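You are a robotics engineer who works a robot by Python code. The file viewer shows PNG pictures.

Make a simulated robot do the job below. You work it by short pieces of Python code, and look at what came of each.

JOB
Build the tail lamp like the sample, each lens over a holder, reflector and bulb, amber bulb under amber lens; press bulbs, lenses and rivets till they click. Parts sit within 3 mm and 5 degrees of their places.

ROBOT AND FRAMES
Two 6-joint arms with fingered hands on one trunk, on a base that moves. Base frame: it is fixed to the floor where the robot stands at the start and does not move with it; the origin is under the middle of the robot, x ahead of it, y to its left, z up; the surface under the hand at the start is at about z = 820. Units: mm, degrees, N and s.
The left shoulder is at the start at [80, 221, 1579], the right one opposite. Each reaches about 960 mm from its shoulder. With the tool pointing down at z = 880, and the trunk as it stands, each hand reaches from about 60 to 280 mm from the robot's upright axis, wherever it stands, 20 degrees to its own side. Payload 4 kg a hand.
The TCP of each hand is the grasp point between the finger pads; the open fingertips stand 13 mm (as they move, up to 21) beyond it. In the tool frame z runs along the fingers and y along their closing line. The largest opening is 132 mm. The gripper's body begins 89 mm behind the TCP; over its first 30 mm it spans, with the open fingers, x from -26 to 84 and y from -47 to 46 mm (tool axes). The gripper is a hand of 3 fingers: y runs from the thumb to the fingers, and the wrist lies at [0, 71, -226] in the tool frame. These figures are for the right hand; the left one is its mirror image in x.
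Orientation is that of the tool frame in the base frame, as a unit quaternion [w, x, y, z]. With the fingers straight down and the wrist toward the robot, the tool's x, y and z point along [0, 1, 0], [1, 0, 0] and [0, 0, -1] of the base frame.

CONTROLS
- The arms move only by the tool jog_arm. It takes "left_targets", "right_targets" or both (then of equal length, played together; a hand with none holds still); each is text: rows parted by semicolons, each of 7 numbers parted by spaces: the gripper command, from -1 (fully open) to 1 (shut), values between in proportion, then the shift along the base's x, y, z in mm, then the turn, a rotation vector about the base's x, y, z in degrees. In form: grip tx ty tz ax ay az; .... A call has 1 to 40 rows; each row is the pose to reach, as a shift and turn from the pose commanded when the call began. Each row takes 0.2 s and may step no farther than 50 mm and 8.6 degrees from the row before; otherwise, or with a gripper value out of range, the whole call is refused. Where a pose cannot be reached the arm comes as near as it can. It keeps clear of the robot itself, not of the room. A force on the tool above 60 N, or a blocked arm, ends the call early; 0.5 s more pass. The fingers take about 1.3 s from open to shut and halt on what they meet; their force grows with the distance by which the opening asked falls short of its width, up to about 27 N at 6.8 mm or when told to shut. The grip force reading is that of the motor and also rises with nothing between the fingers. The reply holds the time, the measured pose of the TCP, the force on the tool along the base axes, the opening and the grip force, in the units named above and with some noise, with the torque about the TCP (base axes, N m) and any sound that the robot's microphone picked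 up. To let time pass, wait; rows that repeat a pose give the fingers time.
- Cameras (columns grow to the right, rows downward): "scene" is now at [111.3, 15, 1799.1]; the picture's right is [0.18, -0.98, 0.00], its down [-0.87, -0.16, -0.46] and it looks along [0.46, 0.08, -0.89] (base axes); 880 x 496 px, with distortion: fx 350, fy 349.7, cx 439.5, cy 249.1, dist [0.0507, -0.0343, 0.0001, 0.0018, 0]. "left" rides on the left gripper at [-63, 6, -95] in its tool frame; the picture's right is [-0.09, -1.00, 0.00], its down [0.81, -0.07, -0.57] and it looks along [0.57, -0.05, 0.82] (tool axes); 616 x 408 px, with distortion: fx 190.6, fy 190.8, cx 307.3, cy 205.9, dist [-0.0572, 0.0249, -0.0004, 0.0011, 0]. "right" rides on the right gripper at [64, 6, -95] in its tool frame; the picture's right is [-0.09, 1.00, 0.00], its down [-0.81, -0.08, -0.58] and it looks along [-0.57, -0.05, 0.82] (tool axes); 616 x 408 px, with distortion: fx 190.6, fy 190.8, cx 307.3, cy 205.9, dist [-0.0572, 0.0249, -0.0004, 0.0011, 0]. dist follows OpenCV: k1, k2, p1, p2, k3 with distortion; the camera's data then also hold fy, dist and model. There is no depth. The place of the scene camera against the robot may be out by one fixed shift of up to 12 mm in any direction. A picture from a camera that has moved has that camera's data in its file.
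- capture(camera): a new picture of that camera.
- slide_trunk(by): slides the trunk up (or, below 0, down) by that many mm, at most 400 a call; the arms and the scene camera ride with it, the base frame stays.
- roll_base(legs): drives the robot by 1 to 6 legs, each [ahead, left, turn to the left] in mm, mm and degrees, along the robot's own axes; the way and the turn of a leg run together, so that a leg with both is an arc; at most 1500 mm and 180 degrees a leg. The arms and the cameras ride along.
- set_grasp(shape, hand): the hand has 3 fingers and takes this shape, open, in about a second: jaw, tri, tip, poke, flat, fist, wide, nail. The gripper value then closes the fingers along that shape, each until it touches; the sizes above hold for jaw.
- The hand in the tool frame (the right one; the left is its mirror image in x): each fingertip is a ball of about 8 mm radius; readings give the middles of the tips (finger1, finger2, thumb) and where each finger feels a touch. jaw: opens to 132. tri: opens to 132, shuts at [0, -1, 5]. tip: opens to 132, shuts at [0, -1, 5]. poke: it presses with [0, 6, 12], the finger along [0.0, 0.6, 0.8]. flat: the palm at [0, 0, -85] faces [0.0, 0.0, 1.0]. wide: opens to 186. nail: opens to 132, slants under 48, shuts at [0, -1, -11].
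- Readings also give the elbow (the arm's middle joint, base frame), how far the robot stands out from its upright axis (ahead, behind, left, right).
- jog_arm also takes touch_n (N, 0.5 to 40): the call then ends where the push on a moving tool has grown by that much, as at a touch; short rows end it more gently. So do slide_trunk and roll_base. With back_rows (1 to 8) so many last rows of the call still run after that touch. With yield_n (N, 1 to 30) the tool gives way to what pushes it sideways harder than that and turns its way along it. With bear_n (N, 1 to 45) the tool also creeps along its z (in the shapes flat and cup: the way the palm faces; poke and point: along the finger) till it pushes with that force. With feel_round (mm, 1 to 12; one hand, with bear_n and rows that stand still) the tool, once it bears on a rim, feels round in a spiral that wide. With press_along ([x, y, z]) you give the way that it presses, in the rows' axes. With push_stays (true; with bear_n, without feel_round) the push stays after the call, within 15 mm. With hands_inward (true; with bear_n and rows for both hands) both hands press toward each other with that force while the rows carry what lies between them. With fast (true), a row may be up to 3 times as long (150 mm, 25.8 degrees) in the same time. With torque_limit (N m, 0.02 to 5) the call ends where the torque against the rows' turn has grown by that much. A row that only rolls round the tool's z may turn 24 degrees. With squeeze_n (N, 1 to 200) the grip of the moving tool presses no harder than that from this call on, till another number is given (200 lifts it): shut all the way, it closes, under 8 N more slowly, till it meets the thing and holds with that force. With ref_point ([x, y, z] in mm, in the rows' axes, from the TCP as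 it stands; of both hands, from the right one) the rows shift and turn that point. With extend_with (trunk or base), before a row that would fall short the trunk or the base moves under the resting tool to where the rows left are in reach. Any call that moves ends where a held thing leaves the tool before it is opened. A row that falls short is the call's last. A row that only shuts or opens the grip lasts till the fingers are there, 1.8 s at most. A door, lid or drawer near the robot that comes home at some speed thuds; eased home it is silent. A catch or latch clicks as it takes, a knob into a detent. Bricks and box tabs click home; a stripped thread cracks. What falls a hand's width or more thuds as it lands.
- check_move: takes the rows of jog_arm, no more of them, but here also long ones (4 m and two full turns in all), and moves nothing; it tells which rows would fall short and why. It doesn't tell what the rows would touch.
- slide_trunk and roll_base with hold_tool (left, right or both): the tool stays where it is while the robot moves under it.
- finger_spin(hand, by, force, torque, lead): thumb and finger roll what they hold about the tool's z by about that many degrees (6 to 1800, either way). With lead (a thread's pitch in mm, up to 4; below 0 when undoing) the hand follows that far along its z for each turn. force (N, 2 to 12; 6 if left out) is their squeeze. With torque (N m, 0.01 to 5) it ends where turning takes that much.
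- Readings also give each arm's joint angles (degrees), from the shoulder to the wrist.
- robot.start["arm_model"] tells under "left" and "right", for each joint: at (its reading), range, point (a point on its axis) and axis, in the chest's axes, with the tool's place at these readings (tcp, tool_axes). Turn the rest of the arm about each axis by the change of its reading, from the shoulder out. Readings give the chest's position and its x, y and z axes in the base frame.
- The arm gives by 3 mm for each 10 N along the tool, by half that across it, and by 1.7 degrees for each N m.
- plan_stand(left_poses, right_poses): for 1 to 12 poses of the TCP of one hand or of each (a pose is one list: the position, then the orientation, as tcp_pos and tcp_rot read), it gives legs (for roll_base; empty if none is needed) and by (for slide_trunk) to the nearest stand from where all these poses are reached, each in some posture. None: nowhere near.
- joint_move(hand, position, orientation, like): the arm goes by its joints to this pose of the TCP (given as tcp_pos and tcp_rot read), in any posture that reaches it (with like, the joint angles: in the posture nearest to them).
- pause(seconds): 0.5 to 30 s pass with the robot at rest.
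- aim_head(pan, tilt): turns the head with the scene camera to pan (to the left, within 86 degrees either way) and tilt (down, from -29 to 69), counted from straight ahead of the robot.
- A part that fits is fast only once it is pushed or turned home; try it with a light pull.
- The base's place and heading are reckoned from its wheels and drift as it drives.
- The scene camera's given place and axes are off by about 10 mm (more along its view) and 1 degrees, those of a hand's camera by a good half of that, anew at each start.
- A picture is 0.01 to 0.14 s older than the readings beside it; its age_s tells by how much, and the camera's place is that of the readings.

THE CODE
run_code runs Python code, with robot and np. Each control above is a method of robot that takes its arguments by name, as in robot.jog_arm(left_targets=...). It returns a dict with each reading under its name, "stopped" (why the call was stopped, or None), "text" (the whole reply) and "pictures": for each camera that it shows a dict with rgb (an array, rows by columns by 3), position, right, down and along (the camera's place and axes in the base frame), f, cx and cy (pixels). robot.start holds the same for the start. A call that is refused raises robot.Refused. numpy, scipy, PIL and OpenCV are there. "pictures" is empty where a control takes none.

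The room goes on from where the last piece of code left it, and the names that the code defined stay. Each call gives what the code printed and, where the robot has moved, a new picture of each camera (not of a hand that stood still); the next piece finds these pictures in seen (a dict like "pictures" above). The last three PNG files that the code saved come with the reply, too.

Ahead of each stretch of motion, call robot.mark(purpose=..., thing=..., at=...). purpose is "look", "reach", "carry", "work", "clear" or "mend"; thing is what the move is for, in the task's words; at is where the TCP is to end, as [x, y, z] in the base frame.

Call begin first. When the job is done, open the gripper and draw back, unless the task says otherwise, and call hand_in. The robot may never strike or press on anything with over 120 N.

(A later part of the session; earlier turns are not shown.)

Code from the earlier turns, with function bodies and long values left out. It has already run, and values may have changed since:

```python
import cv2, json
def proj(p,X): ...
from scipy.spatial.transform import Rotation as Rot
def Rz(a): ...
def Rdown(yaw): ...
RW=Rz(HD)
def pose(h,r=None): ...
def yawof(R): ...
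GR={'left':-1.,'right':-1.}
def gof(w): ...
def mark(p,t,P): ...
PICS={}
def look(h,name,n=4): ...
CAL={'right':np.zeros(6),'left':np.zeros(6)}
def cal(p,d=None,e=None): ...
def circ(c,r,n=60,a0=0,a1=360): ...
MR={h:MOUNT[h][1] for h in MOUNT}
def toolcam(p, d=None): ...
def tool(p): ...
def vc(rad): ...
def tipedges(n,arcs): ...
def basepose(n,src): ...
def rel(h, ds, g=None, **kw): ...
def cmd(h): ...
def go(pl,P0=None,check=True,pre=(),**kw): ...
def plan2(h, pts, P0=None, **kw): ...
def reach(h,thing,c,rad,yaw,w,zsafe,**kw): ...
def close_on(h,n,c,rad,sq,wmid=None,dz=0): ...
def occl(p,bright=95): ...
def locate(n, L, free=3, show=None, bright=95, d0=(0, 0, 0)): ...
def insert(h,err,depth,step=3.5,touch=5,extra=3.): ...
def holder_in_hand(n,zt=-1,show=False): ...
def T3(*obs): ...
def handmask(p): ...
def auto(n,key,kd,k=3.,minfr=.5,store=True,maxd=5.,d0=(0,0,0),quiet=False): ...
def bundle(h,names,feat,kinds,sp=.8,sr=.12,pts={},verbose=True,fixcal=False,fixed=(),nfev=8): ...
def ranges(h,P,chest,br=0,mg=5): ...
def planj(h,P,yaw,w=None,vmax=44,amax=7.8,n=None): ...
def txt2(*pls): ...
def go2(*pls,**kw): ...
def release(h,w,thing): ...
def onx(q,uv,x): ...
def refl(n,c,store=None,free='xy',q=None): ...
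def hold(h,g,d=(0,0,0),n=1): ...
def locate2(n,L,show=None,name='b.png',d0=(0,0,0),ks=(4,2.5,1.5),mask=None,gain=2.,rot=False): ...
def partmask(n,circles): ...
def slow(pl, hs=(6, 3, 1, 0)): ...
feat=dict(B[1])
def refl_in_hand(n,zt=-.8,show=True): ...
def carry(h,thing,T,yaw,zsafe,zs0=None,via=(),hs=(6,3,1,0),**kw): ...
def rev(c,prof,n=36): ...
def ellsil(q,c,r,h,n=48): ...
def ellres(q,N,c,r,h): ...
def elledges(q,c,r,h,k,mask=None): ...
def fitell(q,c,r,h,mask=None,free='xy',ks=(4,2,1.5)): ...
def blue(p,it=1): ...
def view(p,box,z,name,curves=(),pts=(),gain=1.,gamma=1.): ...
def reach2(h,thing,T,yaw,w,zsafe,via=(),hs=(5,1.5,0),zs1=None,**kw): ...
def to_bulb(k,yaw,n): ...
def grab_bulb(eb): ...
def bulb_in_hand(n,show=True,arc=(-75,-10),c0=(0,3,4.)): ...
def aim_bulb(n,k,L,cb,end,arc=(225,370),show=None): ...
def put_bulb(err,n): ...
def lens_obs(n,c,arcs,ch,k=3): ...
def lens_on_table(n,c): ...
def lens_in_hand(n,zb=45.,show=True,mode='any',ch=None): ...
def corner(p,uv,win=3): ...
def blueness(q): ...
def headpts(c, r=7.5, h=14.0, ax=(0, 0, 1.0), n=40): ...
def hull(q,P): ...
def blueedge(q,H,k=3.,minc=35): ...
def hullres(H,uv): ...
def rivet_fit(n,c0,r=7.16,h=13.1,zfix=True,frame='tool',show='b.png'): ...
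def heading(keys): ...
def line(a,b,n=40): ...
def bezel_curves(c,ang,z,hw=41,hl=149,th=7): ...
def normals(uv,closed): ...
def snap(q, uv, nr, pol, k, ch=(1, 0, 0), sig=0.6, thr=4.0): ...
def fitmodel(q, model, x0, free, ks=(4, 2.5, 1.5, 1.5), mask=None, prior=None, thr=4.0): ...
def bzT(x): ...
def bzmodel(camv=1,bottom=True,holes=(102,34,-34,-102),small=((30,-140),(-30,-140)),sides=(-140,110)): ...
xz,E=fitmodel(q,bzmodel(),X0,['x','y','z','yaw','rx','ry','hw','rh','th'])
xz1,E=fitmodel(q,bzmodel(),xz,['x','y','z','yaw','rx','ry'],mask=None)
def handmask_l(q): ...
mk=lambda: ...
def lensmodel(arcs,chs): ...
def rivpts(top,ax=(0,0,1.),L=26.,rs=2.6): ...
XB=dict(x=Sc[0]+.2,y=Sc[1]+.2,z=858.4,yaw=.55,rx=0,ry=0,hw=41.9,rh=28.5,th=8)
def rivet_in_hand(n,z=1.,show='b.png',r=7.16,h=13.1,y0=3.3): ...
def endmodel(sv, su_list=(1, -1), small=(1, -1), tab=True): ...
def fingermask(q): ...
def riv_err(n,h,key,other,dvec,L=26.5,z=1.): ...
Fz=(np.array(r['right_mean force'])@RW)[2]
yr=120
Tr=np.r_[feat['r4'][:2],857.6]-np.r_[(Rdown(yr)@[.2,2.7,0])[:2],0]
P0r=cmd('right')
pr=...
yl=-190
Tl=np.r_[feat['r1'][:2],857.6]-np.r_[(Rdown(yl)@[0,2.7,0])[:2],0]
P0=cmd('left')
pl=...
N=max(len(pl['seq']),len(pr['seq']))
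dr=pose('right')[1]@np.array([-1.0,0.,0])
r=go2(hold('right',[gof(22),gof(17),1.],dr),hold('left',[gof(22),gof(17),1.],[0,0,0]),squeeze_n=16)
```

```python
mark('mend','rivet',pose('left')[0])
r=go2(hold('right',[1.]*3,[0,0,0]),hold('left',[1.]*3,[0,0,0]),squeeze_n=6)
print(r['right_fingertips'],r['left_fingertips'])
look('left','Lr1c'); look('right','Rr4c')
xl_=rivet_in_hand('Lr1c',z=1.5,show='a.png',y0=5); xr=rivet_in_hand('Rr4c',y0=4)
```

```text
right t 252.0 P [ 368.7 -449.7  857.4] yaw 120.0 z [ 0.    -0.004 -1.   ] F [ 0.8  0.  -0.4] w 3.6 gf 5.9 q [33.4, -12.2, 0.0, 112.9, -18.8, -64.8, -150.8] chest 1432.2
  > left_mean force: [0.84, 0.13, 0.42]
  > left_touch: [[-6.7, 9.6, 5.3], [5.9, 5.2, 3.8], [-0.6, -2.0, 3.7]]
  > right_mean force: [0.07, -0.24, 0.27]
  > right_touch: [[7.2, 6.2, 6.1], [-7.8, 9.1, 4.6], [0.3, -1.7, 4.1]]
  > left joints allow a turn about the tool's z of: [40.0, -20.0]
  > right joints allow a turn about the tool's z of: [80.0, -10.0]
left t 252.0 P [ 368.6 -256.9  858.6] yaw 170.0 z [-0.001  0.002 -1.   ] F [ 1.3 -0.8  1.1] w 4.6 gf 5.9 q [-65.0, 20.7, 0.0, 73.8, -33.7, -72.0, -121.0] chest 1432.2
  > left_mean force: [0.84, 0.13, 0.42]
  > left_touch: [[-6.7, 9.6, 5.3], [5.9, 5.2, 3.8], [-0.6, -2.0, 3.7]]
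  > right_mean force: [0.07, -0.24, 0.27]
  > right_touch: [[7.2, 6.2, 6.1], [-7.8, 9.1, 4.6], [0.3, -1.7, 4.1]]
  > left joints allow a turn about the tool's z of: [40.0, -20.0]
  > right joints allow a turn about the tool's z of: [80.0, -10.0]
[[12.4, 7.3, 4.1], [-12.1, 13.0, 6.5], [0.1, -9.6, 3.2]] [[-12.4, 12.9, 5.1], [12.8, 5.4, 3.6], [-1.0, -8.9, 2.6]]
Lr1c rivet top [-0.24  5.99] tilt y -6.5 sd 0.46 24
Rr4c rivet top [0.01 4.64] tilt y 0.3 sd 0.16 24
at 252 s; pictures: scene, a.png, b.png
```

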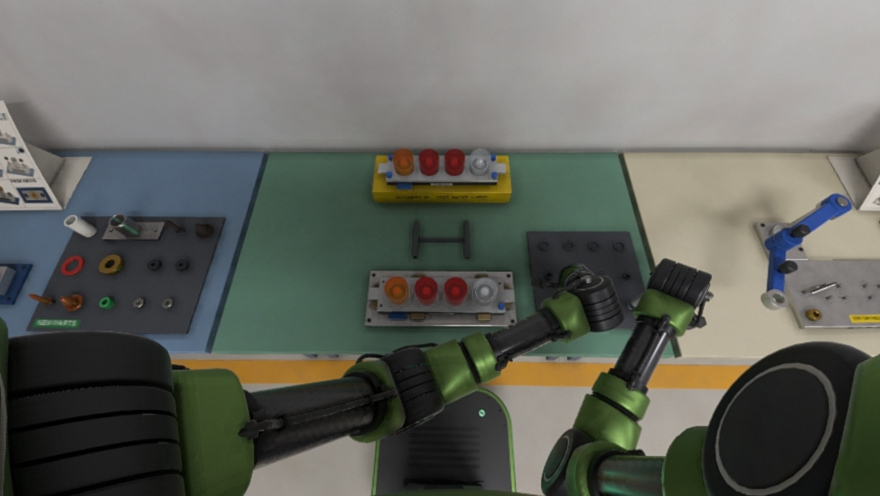

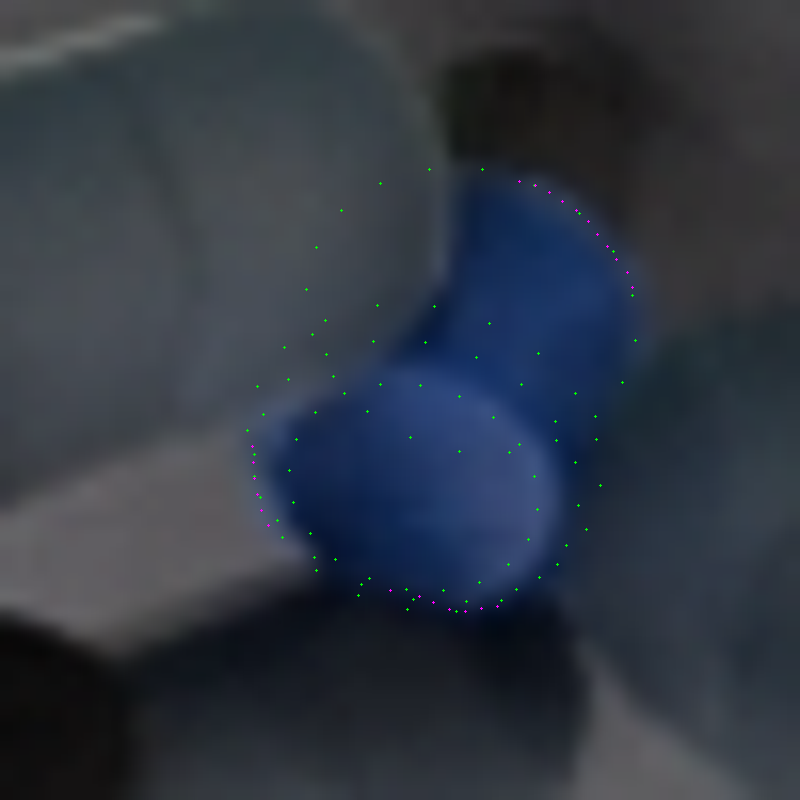

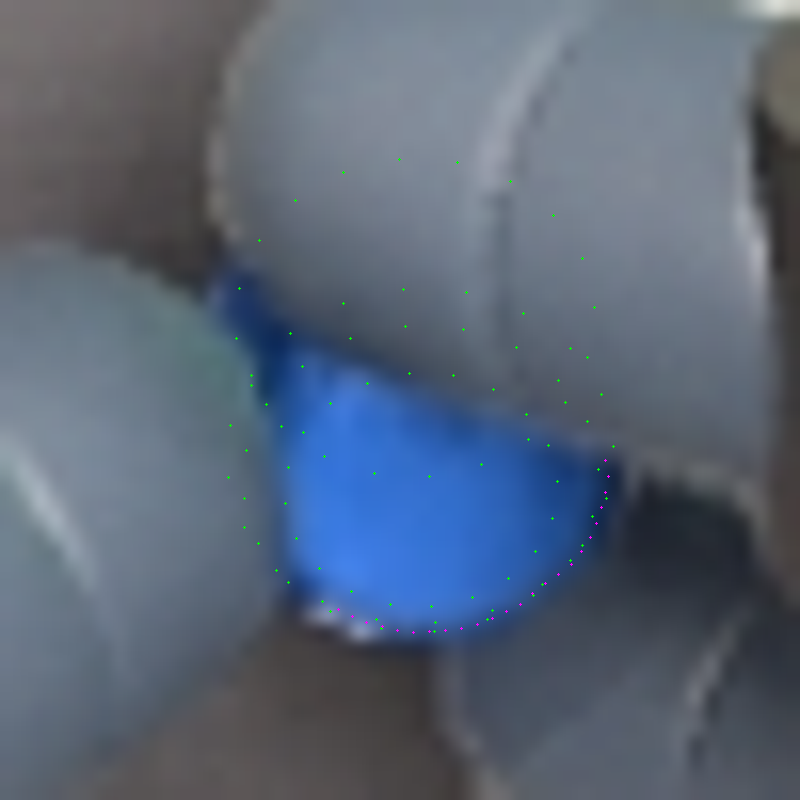

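```python
mark('mend','rivet',pose('left')[0])
r=go2(hold('right',[gof(19)],[0,0,0]),hold('left',[gof(19)],[0,0,0]))
print(r['right_fingertips'],r['left_fingertips'])
look('left','Lr1d'); look('right','Rr4d')
for n,f in(('Lr1d','a.png'),('Rr4d','b.png')):
    P,R=tool(n); print(P.round(2),cmd(PICS[n]['h']).round(2))
    rivet_fit(n,[0,3,1.3],show=f); rivet_fit(n,[0,3,1.3],zfix=False,show=None)
rivet_fit('Rr2b',[0,3,1.3],zfix=False,show=None)
```

```text
right t 253.4 P [ 368.6 -449.6  857.3] yaw 120.0 z [ 0.    -0.004 -1.   ] F [0.1 0.2 0.2] w 18.6 gf 0.0 q [33.4, -12.2, 0.0, 112.9, -18.8, -64.8, -150.8] chest 1432.2
  > left_mean force: [0.7, 0.08, 0.33]
  > right_mean force: [-0.13, -0.08, 0.01]
  > left joints allow a turn about the tool's z of: [40.0, -20.0]
  > right joints allow a turn about the tool's z of: [80.0, -10.0]
left t 253.4 P [ 368.2 -256.7  858.3] yaw 170.0 z [-0.002  0.004 -1.   ] F [ 0.1 -0.  -0.2] w 19.1 gf 0.1 q [-65.0, 20.7, 0.0, 73.7, -33.6, -72.0, -121.0] chest 1432.2
  > left_mean force: [0.7, 0.08, 0.33]
  > right_mean force: [-0.13, -0.08, 0.01]
  > left joints allow a turn about the tool's z of: [40.0, -20.0]
  > right joints allow a turn about the tool's z of: [80.0, -10.0]
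[[12.5, 17.9, 5.0], [-11.8, 18.5, 5.1], [0.2, -17.9, 4.4]] [[-11.9, 18.1, 4.7], [12.0, 18.7, 5.2], [0.8, -18.3, 4.0]]
[ 365.99 -253.88  856.03] [ 367.26 -255.21  857.95]
Lr1d rivet top [-0.25  3.5   1.82] sd 0.23 58
Lr1d rivet top [0.04 3.5  2.24] sd 0.12 57
[ 368.56 -449.86  856.8 ] [ 368.72 -449.14  857.3 ]
Rr4d rivet top [-0.52  3.46  1.33] sd 0.23 87
Rr4d rivet top [-0.68  3.45  1.61] sd 0.23 86
Rr2b rivet top [0.68 2.18 2.16] sd 0.12 86
at 253 s; pictures: scene, right, left, a.png, b.png
```

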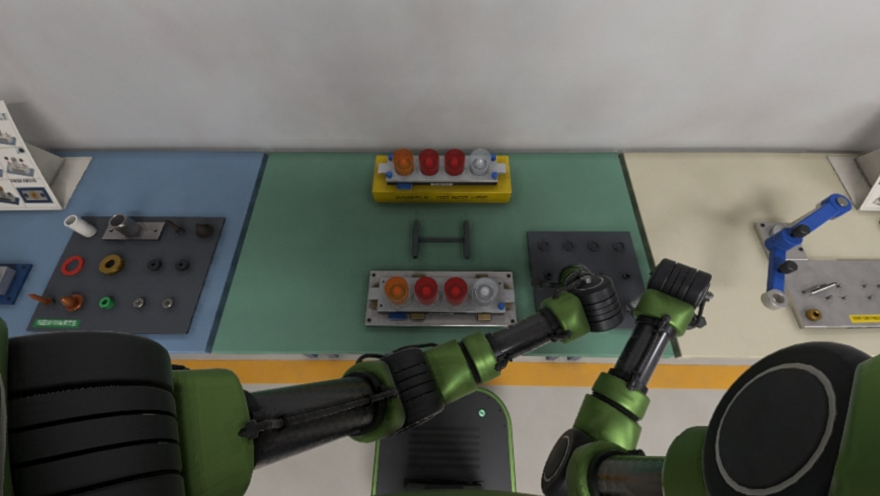

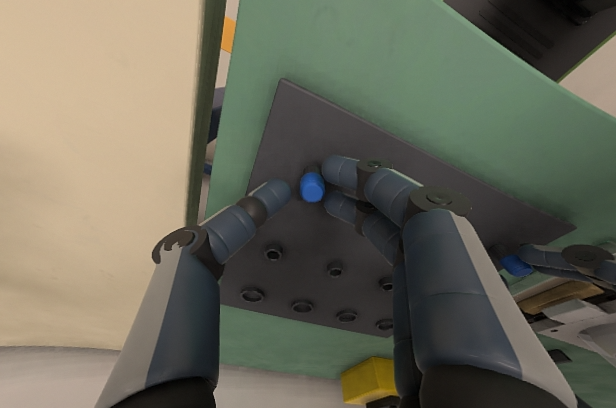

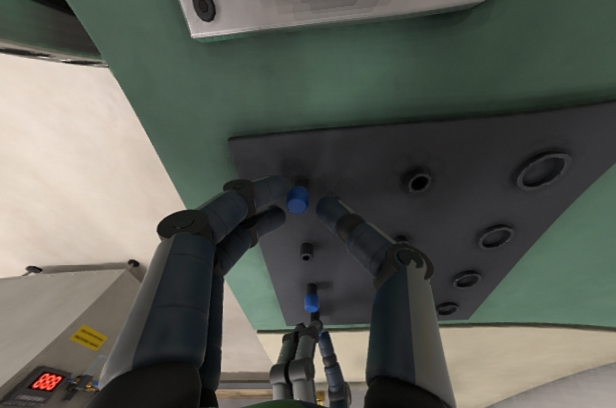

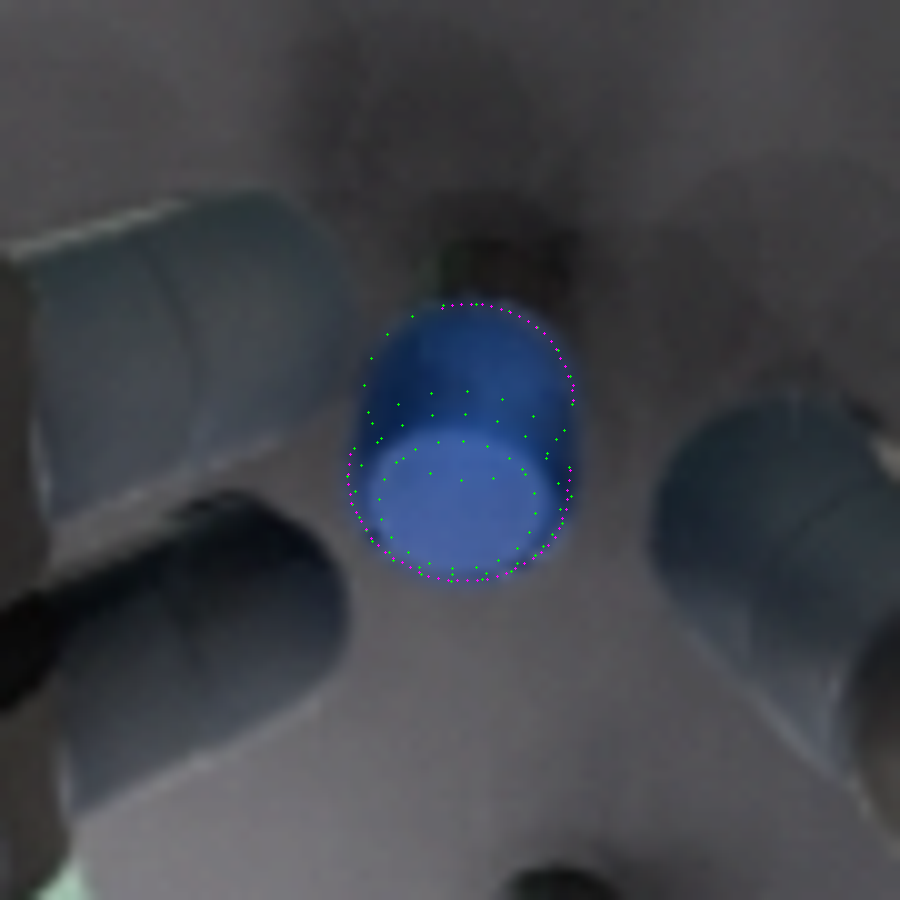

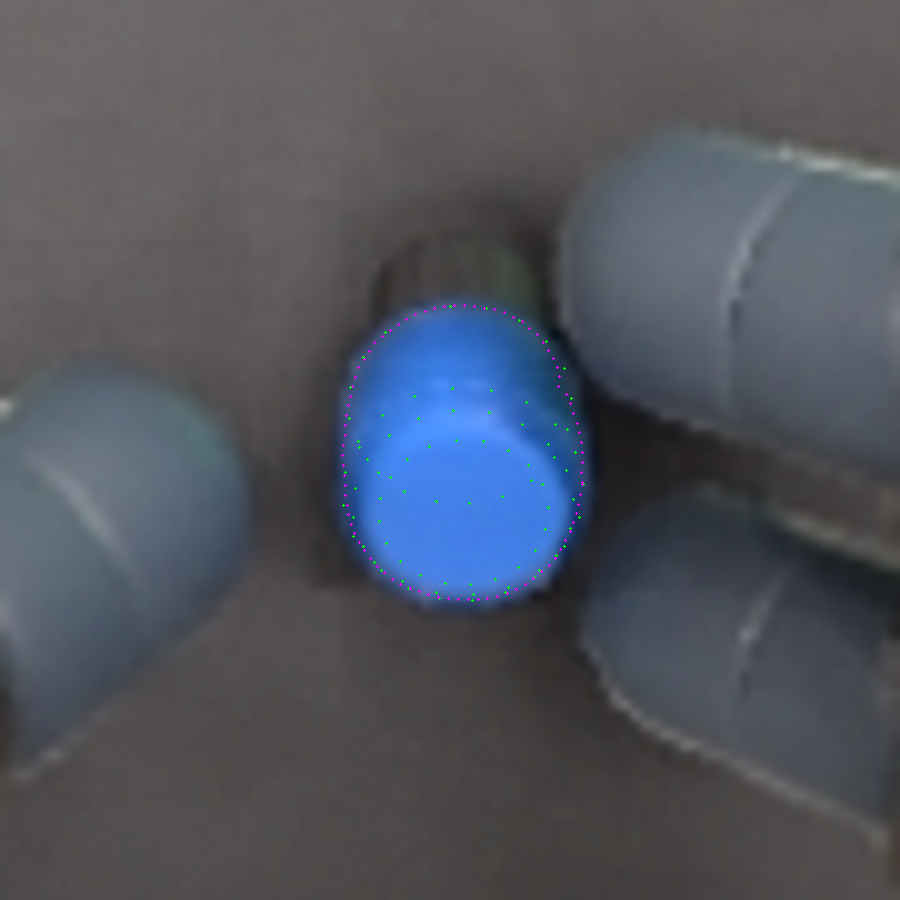

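```python
mark('reach','rivet',pose('left')[0])
dr=pose('right')[1]@np.array([-1.1,0.2,0]); dr[2]=-0.4
dl=pose('left')[1]@np.array([-1.2,0.2,0]); dl[2]=-0.5
r=go2(hold('right',[gof(19),gof(19),1.],dr),hold('left',[gof(19),gof(19),1.],dl),squeeze_n=6)
print(r['right_fingertips'],r['left_fingertips'])
look('left','Lr1e'); look('right','Rr4e')
xl_=rivet_in_hand('Lr1e',z=1.5,show='a.png'); xr=rivet_in_hand('Rr4e')
```

```text
right t 255.1 P [ 369.6 -448.9  856.5] yaw 120.0 z [-0.002 -0.002 -1.   ] F [-0.7 -0.1 -0.4] w 4.6 gf 4.4 q [33.2, -12.0, 0.0, 112.6, -18.9, -64.8, -150.6] chest 1432.1
  > left_mean force: [-0.25, -0.17, 0.19]
  > left_touch: [[-7.4, 8.2, 4.7], [5.8, 8.2, 4.8], [-0.3, -3.6, 4.1]]
  > right_mean force: [0.15, 0.05, 0.08]
  > right_touch: [[6.6, 8.8, 5.8], [-6.2, 9.0, 4.7], [-0.1, -2.5, 3.6]]
  > left joints allow a turn about the tool's z of: [40.0, -20.0]
  > right joints allow a turn about the tool's z of: [80.0, -10.0]
left t 255.1 P [ 368.1 -254.3  856.9] yaw 170.0 z [-0.002  0.004 -1.   ] F [-0.2 -1.  -0.2] w 5.2 gf 5.5 q [-64.9, 20.6, 0.0, 73.8, -33.6, -71.9, -121.0] chest 1432.1
  > left_mean force: [-0.25, -0.17, 0.19]
  > left_touch: [[-7.4, 8.2, 4.7], [5.8, 8.2, 4.8], [-0.3, -3.6, 4.1]]
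  > right_mean force: [0.15, 0.05, 0.08]
  > right_touch: [[6.6, 8.8, 5.8], [-6.2, 9.0, 4.7], [-0.1, -2.5, 3.6]]
  > left joints allow a turn about the tool's z of: [40.0, -20.0]
  > right joints allow a turn about the tool's z of: [80.0, -10.0]
[[12.5, 12.0, 6.1], [-12.2, 11.0, 4.8], [0.3, -9.6, 4.5]] [[-11.0, 11.9, 5.2], [12.0, 11.7, 5.0], [0.0, -9.8, 4.9]]
Lr1e rivet top [1.28 3.49] tilt y 0.3 sd 0.34 34
Rr4e rivet top [0.36 4.15] tilt y -0.8 sd 0.15 37
at 255 s; pictures: scene, right, left, a.png, b.png
```

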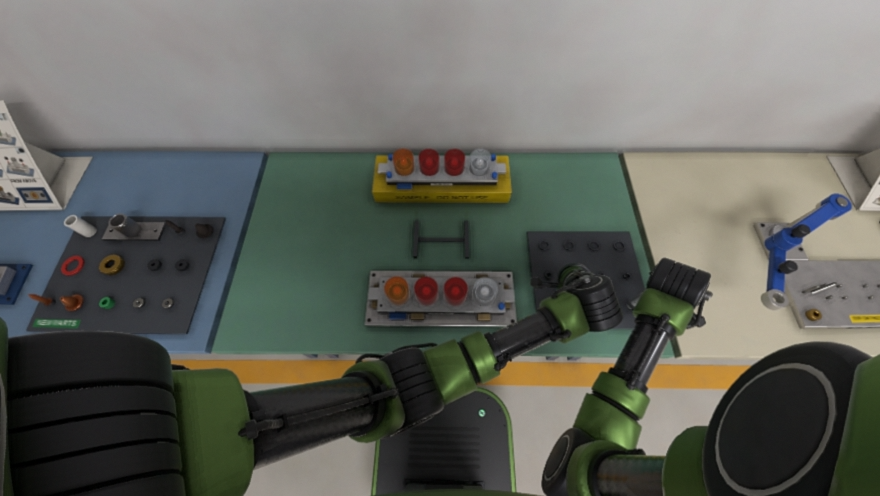

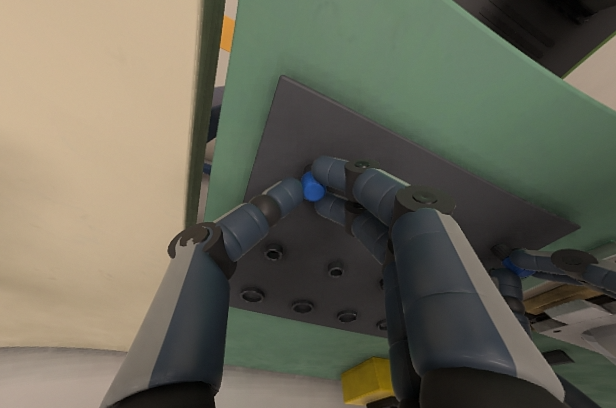

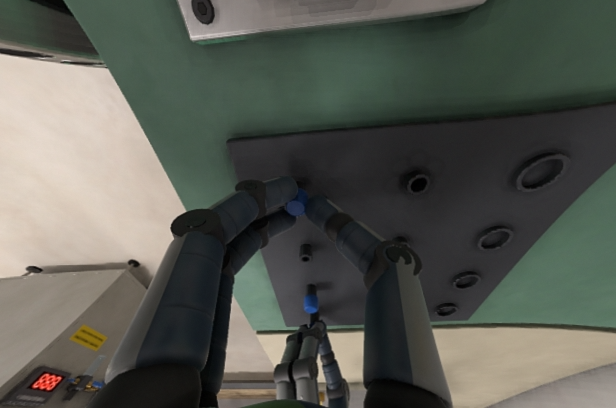

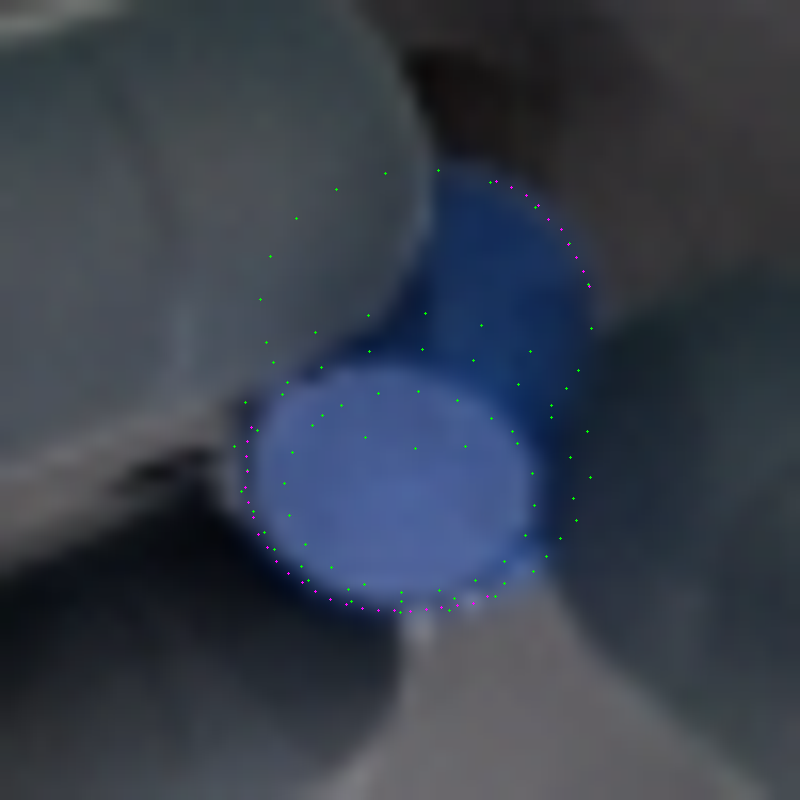

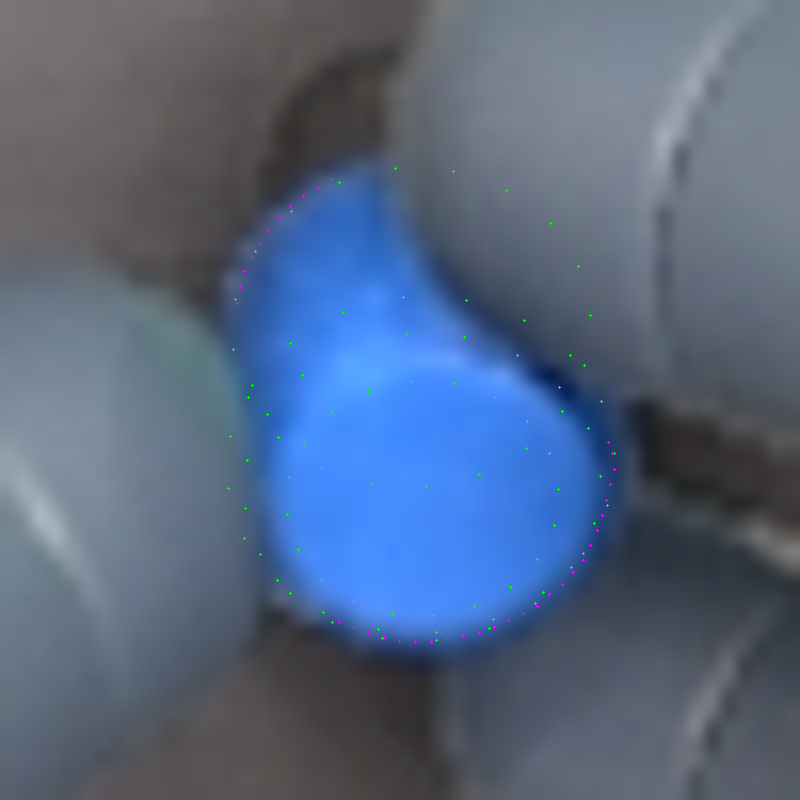

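```python
yl=-130; T=np.r_[feat['o2'][:2],890.5]-np.r_[(Rdown(yl)@[.3,3.5,0])[:2],0]
P0=cmd('left')
pl=slow(plan2('left',[[P0[0],P0[1],P0[2]+45],[T[0]-2,T[1]-14,902],T+[0,0,7]],P0=P0,yaw=yl,yspan=(.14,.93),rnd=16,amax=8.2),(3,1,0))
for a in pl['seq']: print(a[1].round(0),round(yawof(a[2])))
mark('carry','rivet',T)
r=go(pl)
look('left','Lv2'); q=cal('Lv2'); P,R=tool('Lv2'); print(P)
xl_=rivet_in_hand('Lv2',z=1.5)
tip=P+R@[xl_[0],xl_[1],28.]
view(q,(200,90,400,290),5.5,'a.png',bezel_curves([XB['x'],XB['y']],XB['yaw'],858.4,41.9,149,8)+[circ(tip,2.4,12),headpts(np.r_[feat['o1'][:2],871.5],7.16,13.1,n=12)],gain=1.5)
```

```text
[ 367. -254.  865.] 170
[ 367. -254.  879.] 170
[ 369. -251.  896.] 176
[ 375. -237.  902.] -177
[ 382. -221.  903.] -169
[ 389. -205.  902.] -162
[ 396. -189.  902.] -154
[ 403. -173.  902.] -147
[ 410. -156.  902.] -140
[ 416. -140.  901.] -132
[ 419. -129.  899.] -130
[ 420. -124.  898.] -130
[ 420. -124.  894.] -130
[ 420. -124.  892.] -130
[ 420. -124.  890.] -130
left t 258.5 P [ 418.9 -123.2  889.2] yaw -129.9 z [-0.     0.007 -1.   ] F [ 0.3 -0.8 -0.3] w 4.3 gf 5.7 q [-53.8, 18.1, 0.0, 82.8, -41.2, -107.3, -86.7] chest 1432.2
  > left_touch: [[-7.1, 6.3, 4.8], [6.0, 7.2, 4.6], [0.9, -4.7, 4.3]]
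  > right_touch: [[5.9, 8.6, 4.7], [-6.4, 7.4, 4.9], [-0.8, -2.9, 4.1]]
  > left joints allow a turn about the tool's z of: [90.0, -10.0]
[ 418.463516   -123.35708454  889.79743437]
Lv2 rivet top [0.92 3.47] tilt y 0.7 sd 0.18 34
at 258 s; pictures: scene, left, b.png, a.png
```

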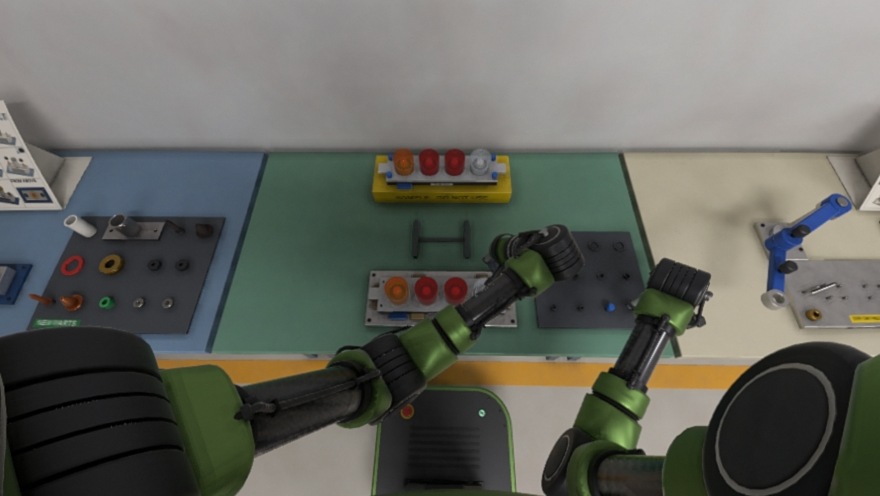

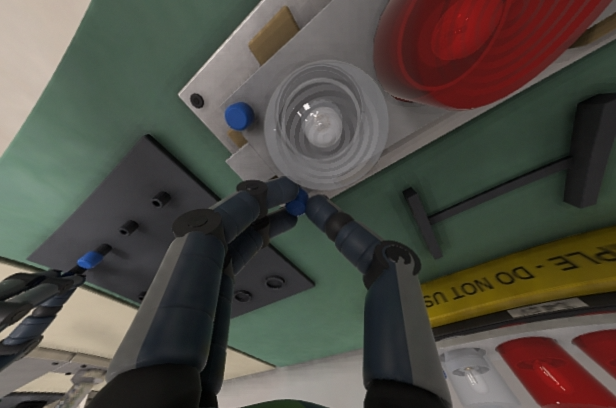

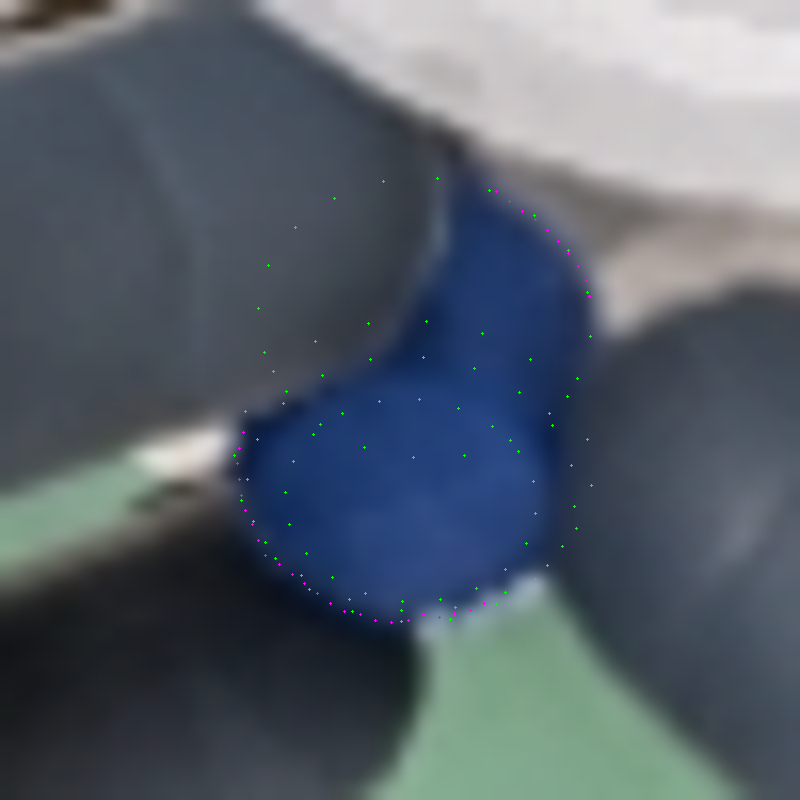

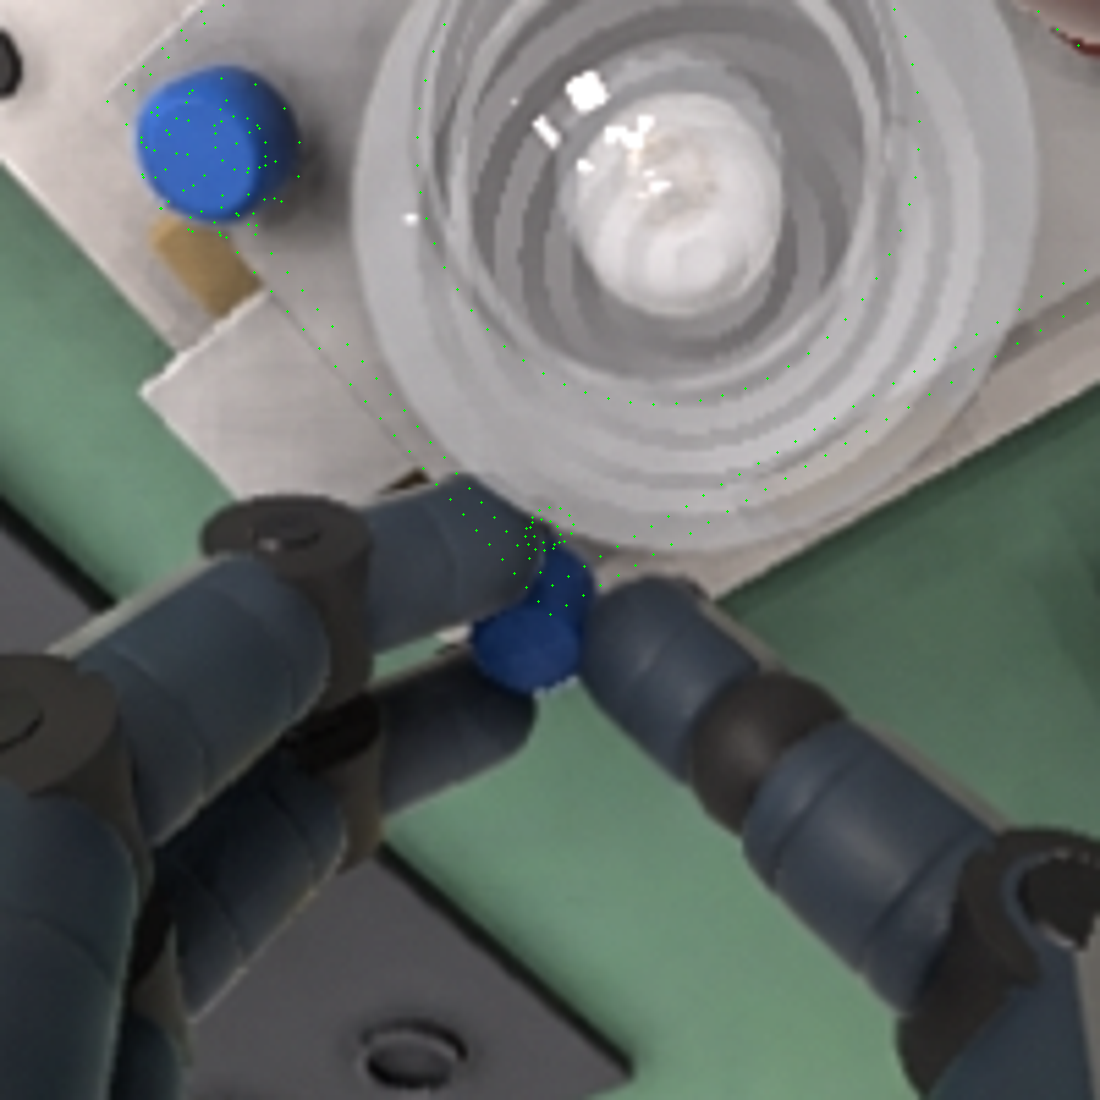

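```python
CAL0={k:v.copy() for k,v in CAL.items()} if 'CAL0' not in globals() else CAL0
print(CAL0)
CAL['left']=CAL0['left'].copy()
qz=cal('Lz0'); M=np.stack([qz['right'],qz['down'],qz['along']],1)
dR=Rot.from_rotvec(np.radians(M.T@np.array([1.05,0.03,0.])))
CAL['left'][3:]=np.degrees((Rot.from_rotvec(np.radians(CAL0['left'][3:]))*dR).as_rotvec()); print(CAL['left'])
for n,x_ in(('Lz0',xz),('Lz1',xz1)):
    qz=cal(n); x1=dict(x_); x1.update(y=x_['y']+1.8,z=x_['z']+1.1,rx=0); x1,_=fitmodel(qz,bzmodel(),x1,['x','y','z','yaw','rx','ry']); Pz,Rz_=tool(n); print('   in tool',(Rz_.T@(np.array([x1['x'],x1['y'],x1['z']])-Pz)).round(2),Pz.round(1))
for n in('Lr1a','Lr1d'): rivet_fit(n,[-1.8,3.3,.8],zfix=False,show=None)
for z in (0,.6,1.2): rivet_in_hand('Lv2',z=z,show=None)
for n in('Ll1c','La2'): lens_in_hand(n,43.5,show=False)
```

```text
{'right': array([ 1.49175665,  4.84507146,  4.12242184,  0.01124927, -0.5110327 ,
        0.355993  ]), 'left': array([ 4.14674694, -5.69335829, -4.79136634, -0.56305106, -0.24145281,
       -0.70909799])}
[ 4.14674694 -5.69335829 -4.79136634  0.48452134 -0.17537393 -0.66860081]
{'x': 549.93, 'y': 17.6, 'z': 840.76, 'yaw': 0.49, 'rx': 0.0, 'ry': 0.08} in 0.97 326
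    [('side-1', 54, 0.0), ('side1', 56, -0.0), ('h102', 15, 0.12), ('h34', 45, -0.12), ('b34', 12, -0.12), ('h-34', 48, -0.0), ('b-34', 12, 0.13), ('h-102', 48, 0.0), ('b-102', 12, 0.0), ('k30,-140', 12, 0.25), ('k-30,-140', 12, 0.25)]
   in tool [-2.44  0.17  4.51] [550.1  15.1 845.3]
{'x': 548.91, 'y': 18.19, 'z': 840.88, 'yaw': 0.43, 'rx': 0.01, 'ry': -0.15} in 0.97 316
    [('side-1', 51, -0.0), ('side1', 54, 0.0), ('h102', 13, 0.37), ('h34', 43, 0.0), ('b34', 12, -0.18), ('h-34', 48, 0.0), ('b-34', 12, 0.06), ('h-102', 47, -0.0), ('b-102', 12, 0.0), ('k30,-140', 12, 0.13), ('k-30,-140', 12, 0.06)]
   in tool [-2.28  1.33  3.54] [550.3  15.9 844.4]
Lr1a rivet top [-2.11  3.22  2.55] sd 0.19 82
Lr1d rivet top [-2.09  3.54  3.23] sd 0.13 58
Lv2 rivet top [-3.08  3.06] tilt y 4.8 sd 0.31 35
Lv2 rivet top [-2.65  3.18] tilt y 3.9 sd 0.28 35
Lv2 rivet top [-2.2   3.32] tilt y 2.6 sd 0.23 36
Ll1c foot [ 1.33  1.99 45.74] 0.32 0.6 top [ -0.57   4.05 -10.76] 0.35 0.4
La2 foot [ 0.46  2.2  47.28] 0.25 0.65 top [-0.21  0.91 -9.22] 0.12 0.98
at 258 s; pictures: none, as the robot has not moved
```

```python
qt=toolcam('Lz0'); Mt=np.stack([MR['left'][:,0],MR['left'][:,1],MR['left'][:,2]],1)
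CAL['left'][:3]=CAL0['left'][:3]+Mt.T@np.array([1.0,0,-2.7]); print(toolcam('Lz0')['position'],qt['position'])
for n in('Lr1a','Lr1d'): rivet_fit(n,[-1.,3.3,0],zfix=False,show=None)
def lampmodel(lens=(),small=(),sides=(),rivs=(),big=()):
    def model(x):
        T=bzT(x); L=[]
        for v,a0,a1,ch,pol in lens:
            c=np.array([0,v,x['lh']]); n=max(int((a1-a0)/5),3)
            L.append((T(circ(c,x['rl'],n,a0,a1)),T(circ(c,x['rl']-1,n,a0,a1)),'L%d'%v,ch,pol))
        for u,v in small:
            c=np.array([u,v,0.]); L.append((T(circ(c,2.95,16)),T(circ(c,4,16)),'k%d,%d'%(u,v)))
        for s,v0,v1,ch,pol in sides:
            C=line([s*x['hw'],v0,0],[s*x['hw'],v1,0],max(int(abs(v1-v0)/3),3)); L.append((T(C),T(C-[s,0,0]),'side%d'%s,ch,pol))
        for (u,v),q_ in rivs:
            P_=headpts(T([[u,v,13.1]])[0],7.16,13.1,n=40)
            key=(u,v)
            if key not in HIDX: HIDX[key]=cv2.convexHull(proj(q_,P_).astype(np.float32),returnPoints=False)[:,0]
            C=P_[HIDX[key]]; L.append((C,C+(C.mean(0)-C)*.15,'riv',(-1,0,1),1))
        return L
    return model
HIDX={}
q1=cal('Lv1'); XL=dict(XB); XL.update(lh=44.6,rl=27.6,hw=41.9)
RED=(1,-.5,-.5)
m1=lampmodel(lens=[(102,200,470,(1,0,-1),1),(34,130,410,RED,1),(-34,190,350,RED,1)],small=[(30,140),(-30,140)],sides=[(1,145,-60,(1,0,0),0),(-1,145,-140,(1,0,0),0)])
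x1,E=fitmodel(q1,m1,XL,['x','y','z','yaw','lh','rl'],ks=(3,2,1.3,1.3),thr=2.5)
view(q1,(250,0,430,300),4,'a.png',[m[0] for m in m1(x1)],E,gain=1.5)
q3=cal('Lz3'); m3=lampmodel(lens=[(34,160,380,RED,1),(-34,200,340,RED,1)],sides=[(1,110,60,(1,0,0),0),(-1,110,50,(1,0,0),0)])
x3,E=fitmodel(q3,m3,dict(XL,x=386,y=15,z=858),['x','y','lh','rl','yaw'],ks=(4,2,1.3,1.3),thr=2.5)
```

```text
[-69.76783485   2.56399293 -98.34932839] [-70.76783485   2.56399293 -95.64932839]
Lr1a rivet top [-1.11  3.22 -0.14] sd 0.19 82
Lr1d rivet top [-1.08  3.54  0.53] sd 0.13 58
{'x': 385.36, 'y': 17.34, 'z': 858.1, 'yaw': 0.63, 'lh': 43.24, 'rl': 27.11} in 0.94 288
    [('L102', 52, -0.06), ('L34', 48, 0.05), ('L-34', 32, -0.01), ('k30,140', 8, -0.02), ('k-30,140', 7, -0.07), ('side1', 53, -0.06), ('side-1', 88, -0.08)]
{'x': 385.45, 'y': 14.09, 'lh': 43.64, 'rl': 27.17, 'yaw': 0.48} in 0.96 85
    [('L34', 34, 0.04), ('L-34', 27, 0.05), ('side1', 11, -0.19), ('side-1', 13, -0.2)]
at 258 s; pictures: a.png
```

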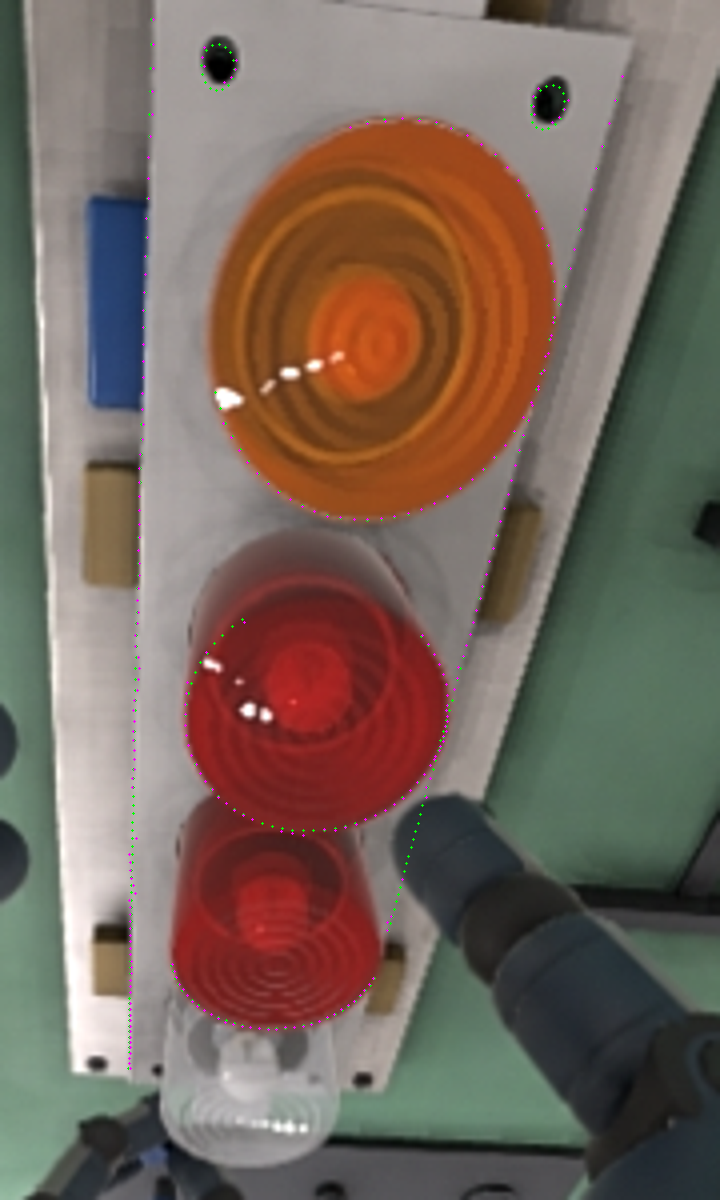

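```python
XL.update(lh=43.4,rl=27.3)
def o2_err(n,show=True):
    global HIDX
    HIDX={}; q=cal(n); P,R=tool(n)
    m=lampmodel(lens=[(-102,0,360,(0,0,1),0),(-34,230,400,RED,1)],sides=[(1,-85,-10,(1,0,0),0),(-1,-140,-75,(1,0,0),0)],rivs=[((-30,-140),q)])
    x0=dict(XL,x=P[0]-33.5,y=P[1]+139)
    res=[]
    for free in(['x','y','yaw'],['x','y','z','yaw','rl'],['x','y','z','yaw','rl','lh']):
        x,E=fitmodel(q,m,x0,free,ks=(4,2.5,1.5,1.3),thr=2.,mask=handmask_l(q)&(blueness(q)<35)&False if False else None); res.append(x); x0=x
    for z in(-.7,0.2):
        xr=rivet_in_hand(n,z=z,show=None); tip=P+R@[xr[0],xr[1],z+26.5]
        for x in res:
            hole=bzT(x)([[30,-140,0]])[0]; print('     hole',hole.round(2),'err',(tip-hole).round(2))
    print(P.round(2),cmd('left').round(2),R[:,2].round(4))
    if show: view(q,(210,0,500,220),4,'a.png',[m_[0] for m_ in m(res[1])],E,gain=1.3)
o2_err('Lv2')
```

```text
{'x': 384.68, 'y': 15.13, 'yaw': 0.41} in 0.82 139
    [('L-102', 72, 0.03), ('L-34', 17, -0.02), ('side1', 16, -0.46), ('side-1', 17, -0.18), ('riv', 17, -0.39)]
{'x': 384.62, 'y': 15.17, 'z': 858.92, 'yaw': 0.39, 'rl': 27.13} in 0.86 147
    [('L-102', 72, -0.02), ('L-34', 24, 0.02), ('side1', 17, -0.67), ('side-1', 14, -0.4), ('riv', 20, -0.19)]
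{'x': 384.7, 'y': 15.19, 'z': 857.92, 'yaw': 0.3, 'rl': 27.04, 'lh': 44.63} in 0.89 140
    [('L-102', 72, 0.07), ('L-34', 25, -0.09), ('side1', 15, 0.06), ('side-1', 16, -0.22), ('riv', 12, -0.08)]
Lv2 rivet top [-0.61  3.48] tilt y 1.2 sd 0.2 35
     hole [ 415.68 -124.65  858.4 ] err [ 0.18 -0.82  5.57]
     hole [ 415.57 -124.62  858.92] err [ 0.29 -0.85  5.05]
     hole [ 415.45 -124.65  857.92] err [ 0.42 -0.82  6.06]
Lv2 rivet top [0.08 3.55] tilt y 0.3 sd 0.2 35
     hole [ 415.68 -124.65  858.4 ] err [ 0.67 -1.31  4.67]
     hole [ 415.57 -124.62  858.92] err [ 0.77 -1.34  4.15]
     hole [ 415.45 -124.65  857.92] err [ 0.9  -1.31  5.15]
[ 418.46 -123.36  889.8 ] [ 419.64 -123.91  890.  ] [ 0.0042  0.0062 -1.    ]
at 258 s; pictures: scene, a.png
```

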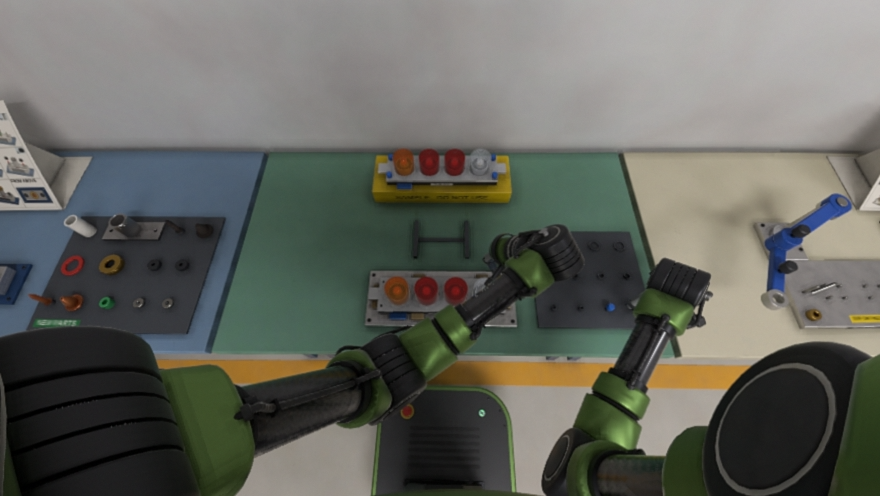

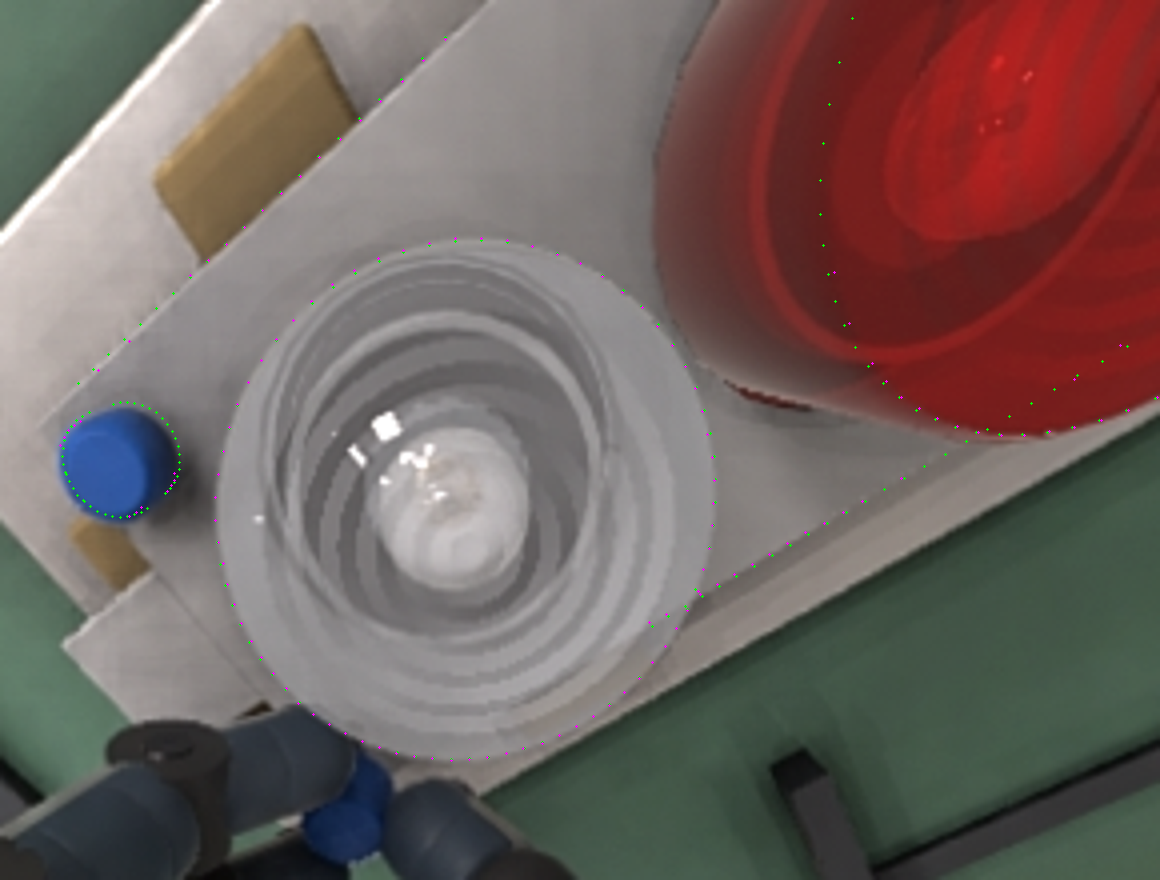

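```python
c1=rivet_fit('Lv2',[355.5,-125.5,871.5],frame='W',show=None); hole=c1+Rz(.5)@[60,0,0]
xr=rivet_in_hand('Lv2',z=-.3,show=None); P,R=tool('Lv2'); tip=P+R@[xr[0],xr[1],26.2]
e1=(tip-hole)[:2]; e=.7*e1+.3*np.array([.45,-1.05]); print(hole.round(2),tip.round(2),e1.round(2),e.round(2))
assert np.linalg.norm(e)<1.3
mark('work','rivet',[419.5,-123.4,871.5])
zs=[1.5,3,4.3,5.6,7,9,11,13,15,16.5,18,19.5,21]
r=rel('left',[[-e[0],-e[1],-z] for z in zs],touch_n=4)
print(cmd('left'))
look('left','Lv3'); xr=rivet_in_hand('Lv3',z=-.3)
```

```text
Lv2 rivet top [ 355.69 -126.37  871.43] sd 0.41 67
Lv2 rivet top [-0.29  3.51] tilt y 0.8 sd 0.18 34
[ 415.69 -125.85  871.43] [ 416.09 -125.69  863.57] [0.4  0.16] [ 0.42 -0.21]
left t 261.9 P [ 419.9 -124.   871.2] yaw -129.9 z [-0.     0.007 -1.   ] F [1.6 0.3 0.8] w 4.3 gf 5.6 q [-53.8, 18.0, 0.0, 80.0, -40.6, -105.0, -84.7] chest 1432.1
  > left_touch: [[-7.3, 7.5, 5.3], [5.5, 7.0, 5.1], [0.5, -4.1, 3.9]]
  > right_touch: [[6.1, 7.6, 5.1], [-6.1, 8.8, 5.2], [0.4, -4.7, 4.7]]
  > left joints allow a turn about the tool's z of: [90.0, -20.0]
  > heard: snap
  > stopped in row 13 (left hand): the force on the tool changed by as much as was asked; the commanded pose now lies on the row's line, as far along as the tool got
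  STOPPED stopped in row 13 (left hand): the force on the tool changed by as much as was asked; the commanded pose now lies on the row's line, as far along as the tool got
[ 419.23059283 -123.74582764  870.77409284]
Lv3 rivet top [-0.24  3.42] tilt y 0.4 sd 0.4 24
at 262 s; pictures: scene, left, b.png
```

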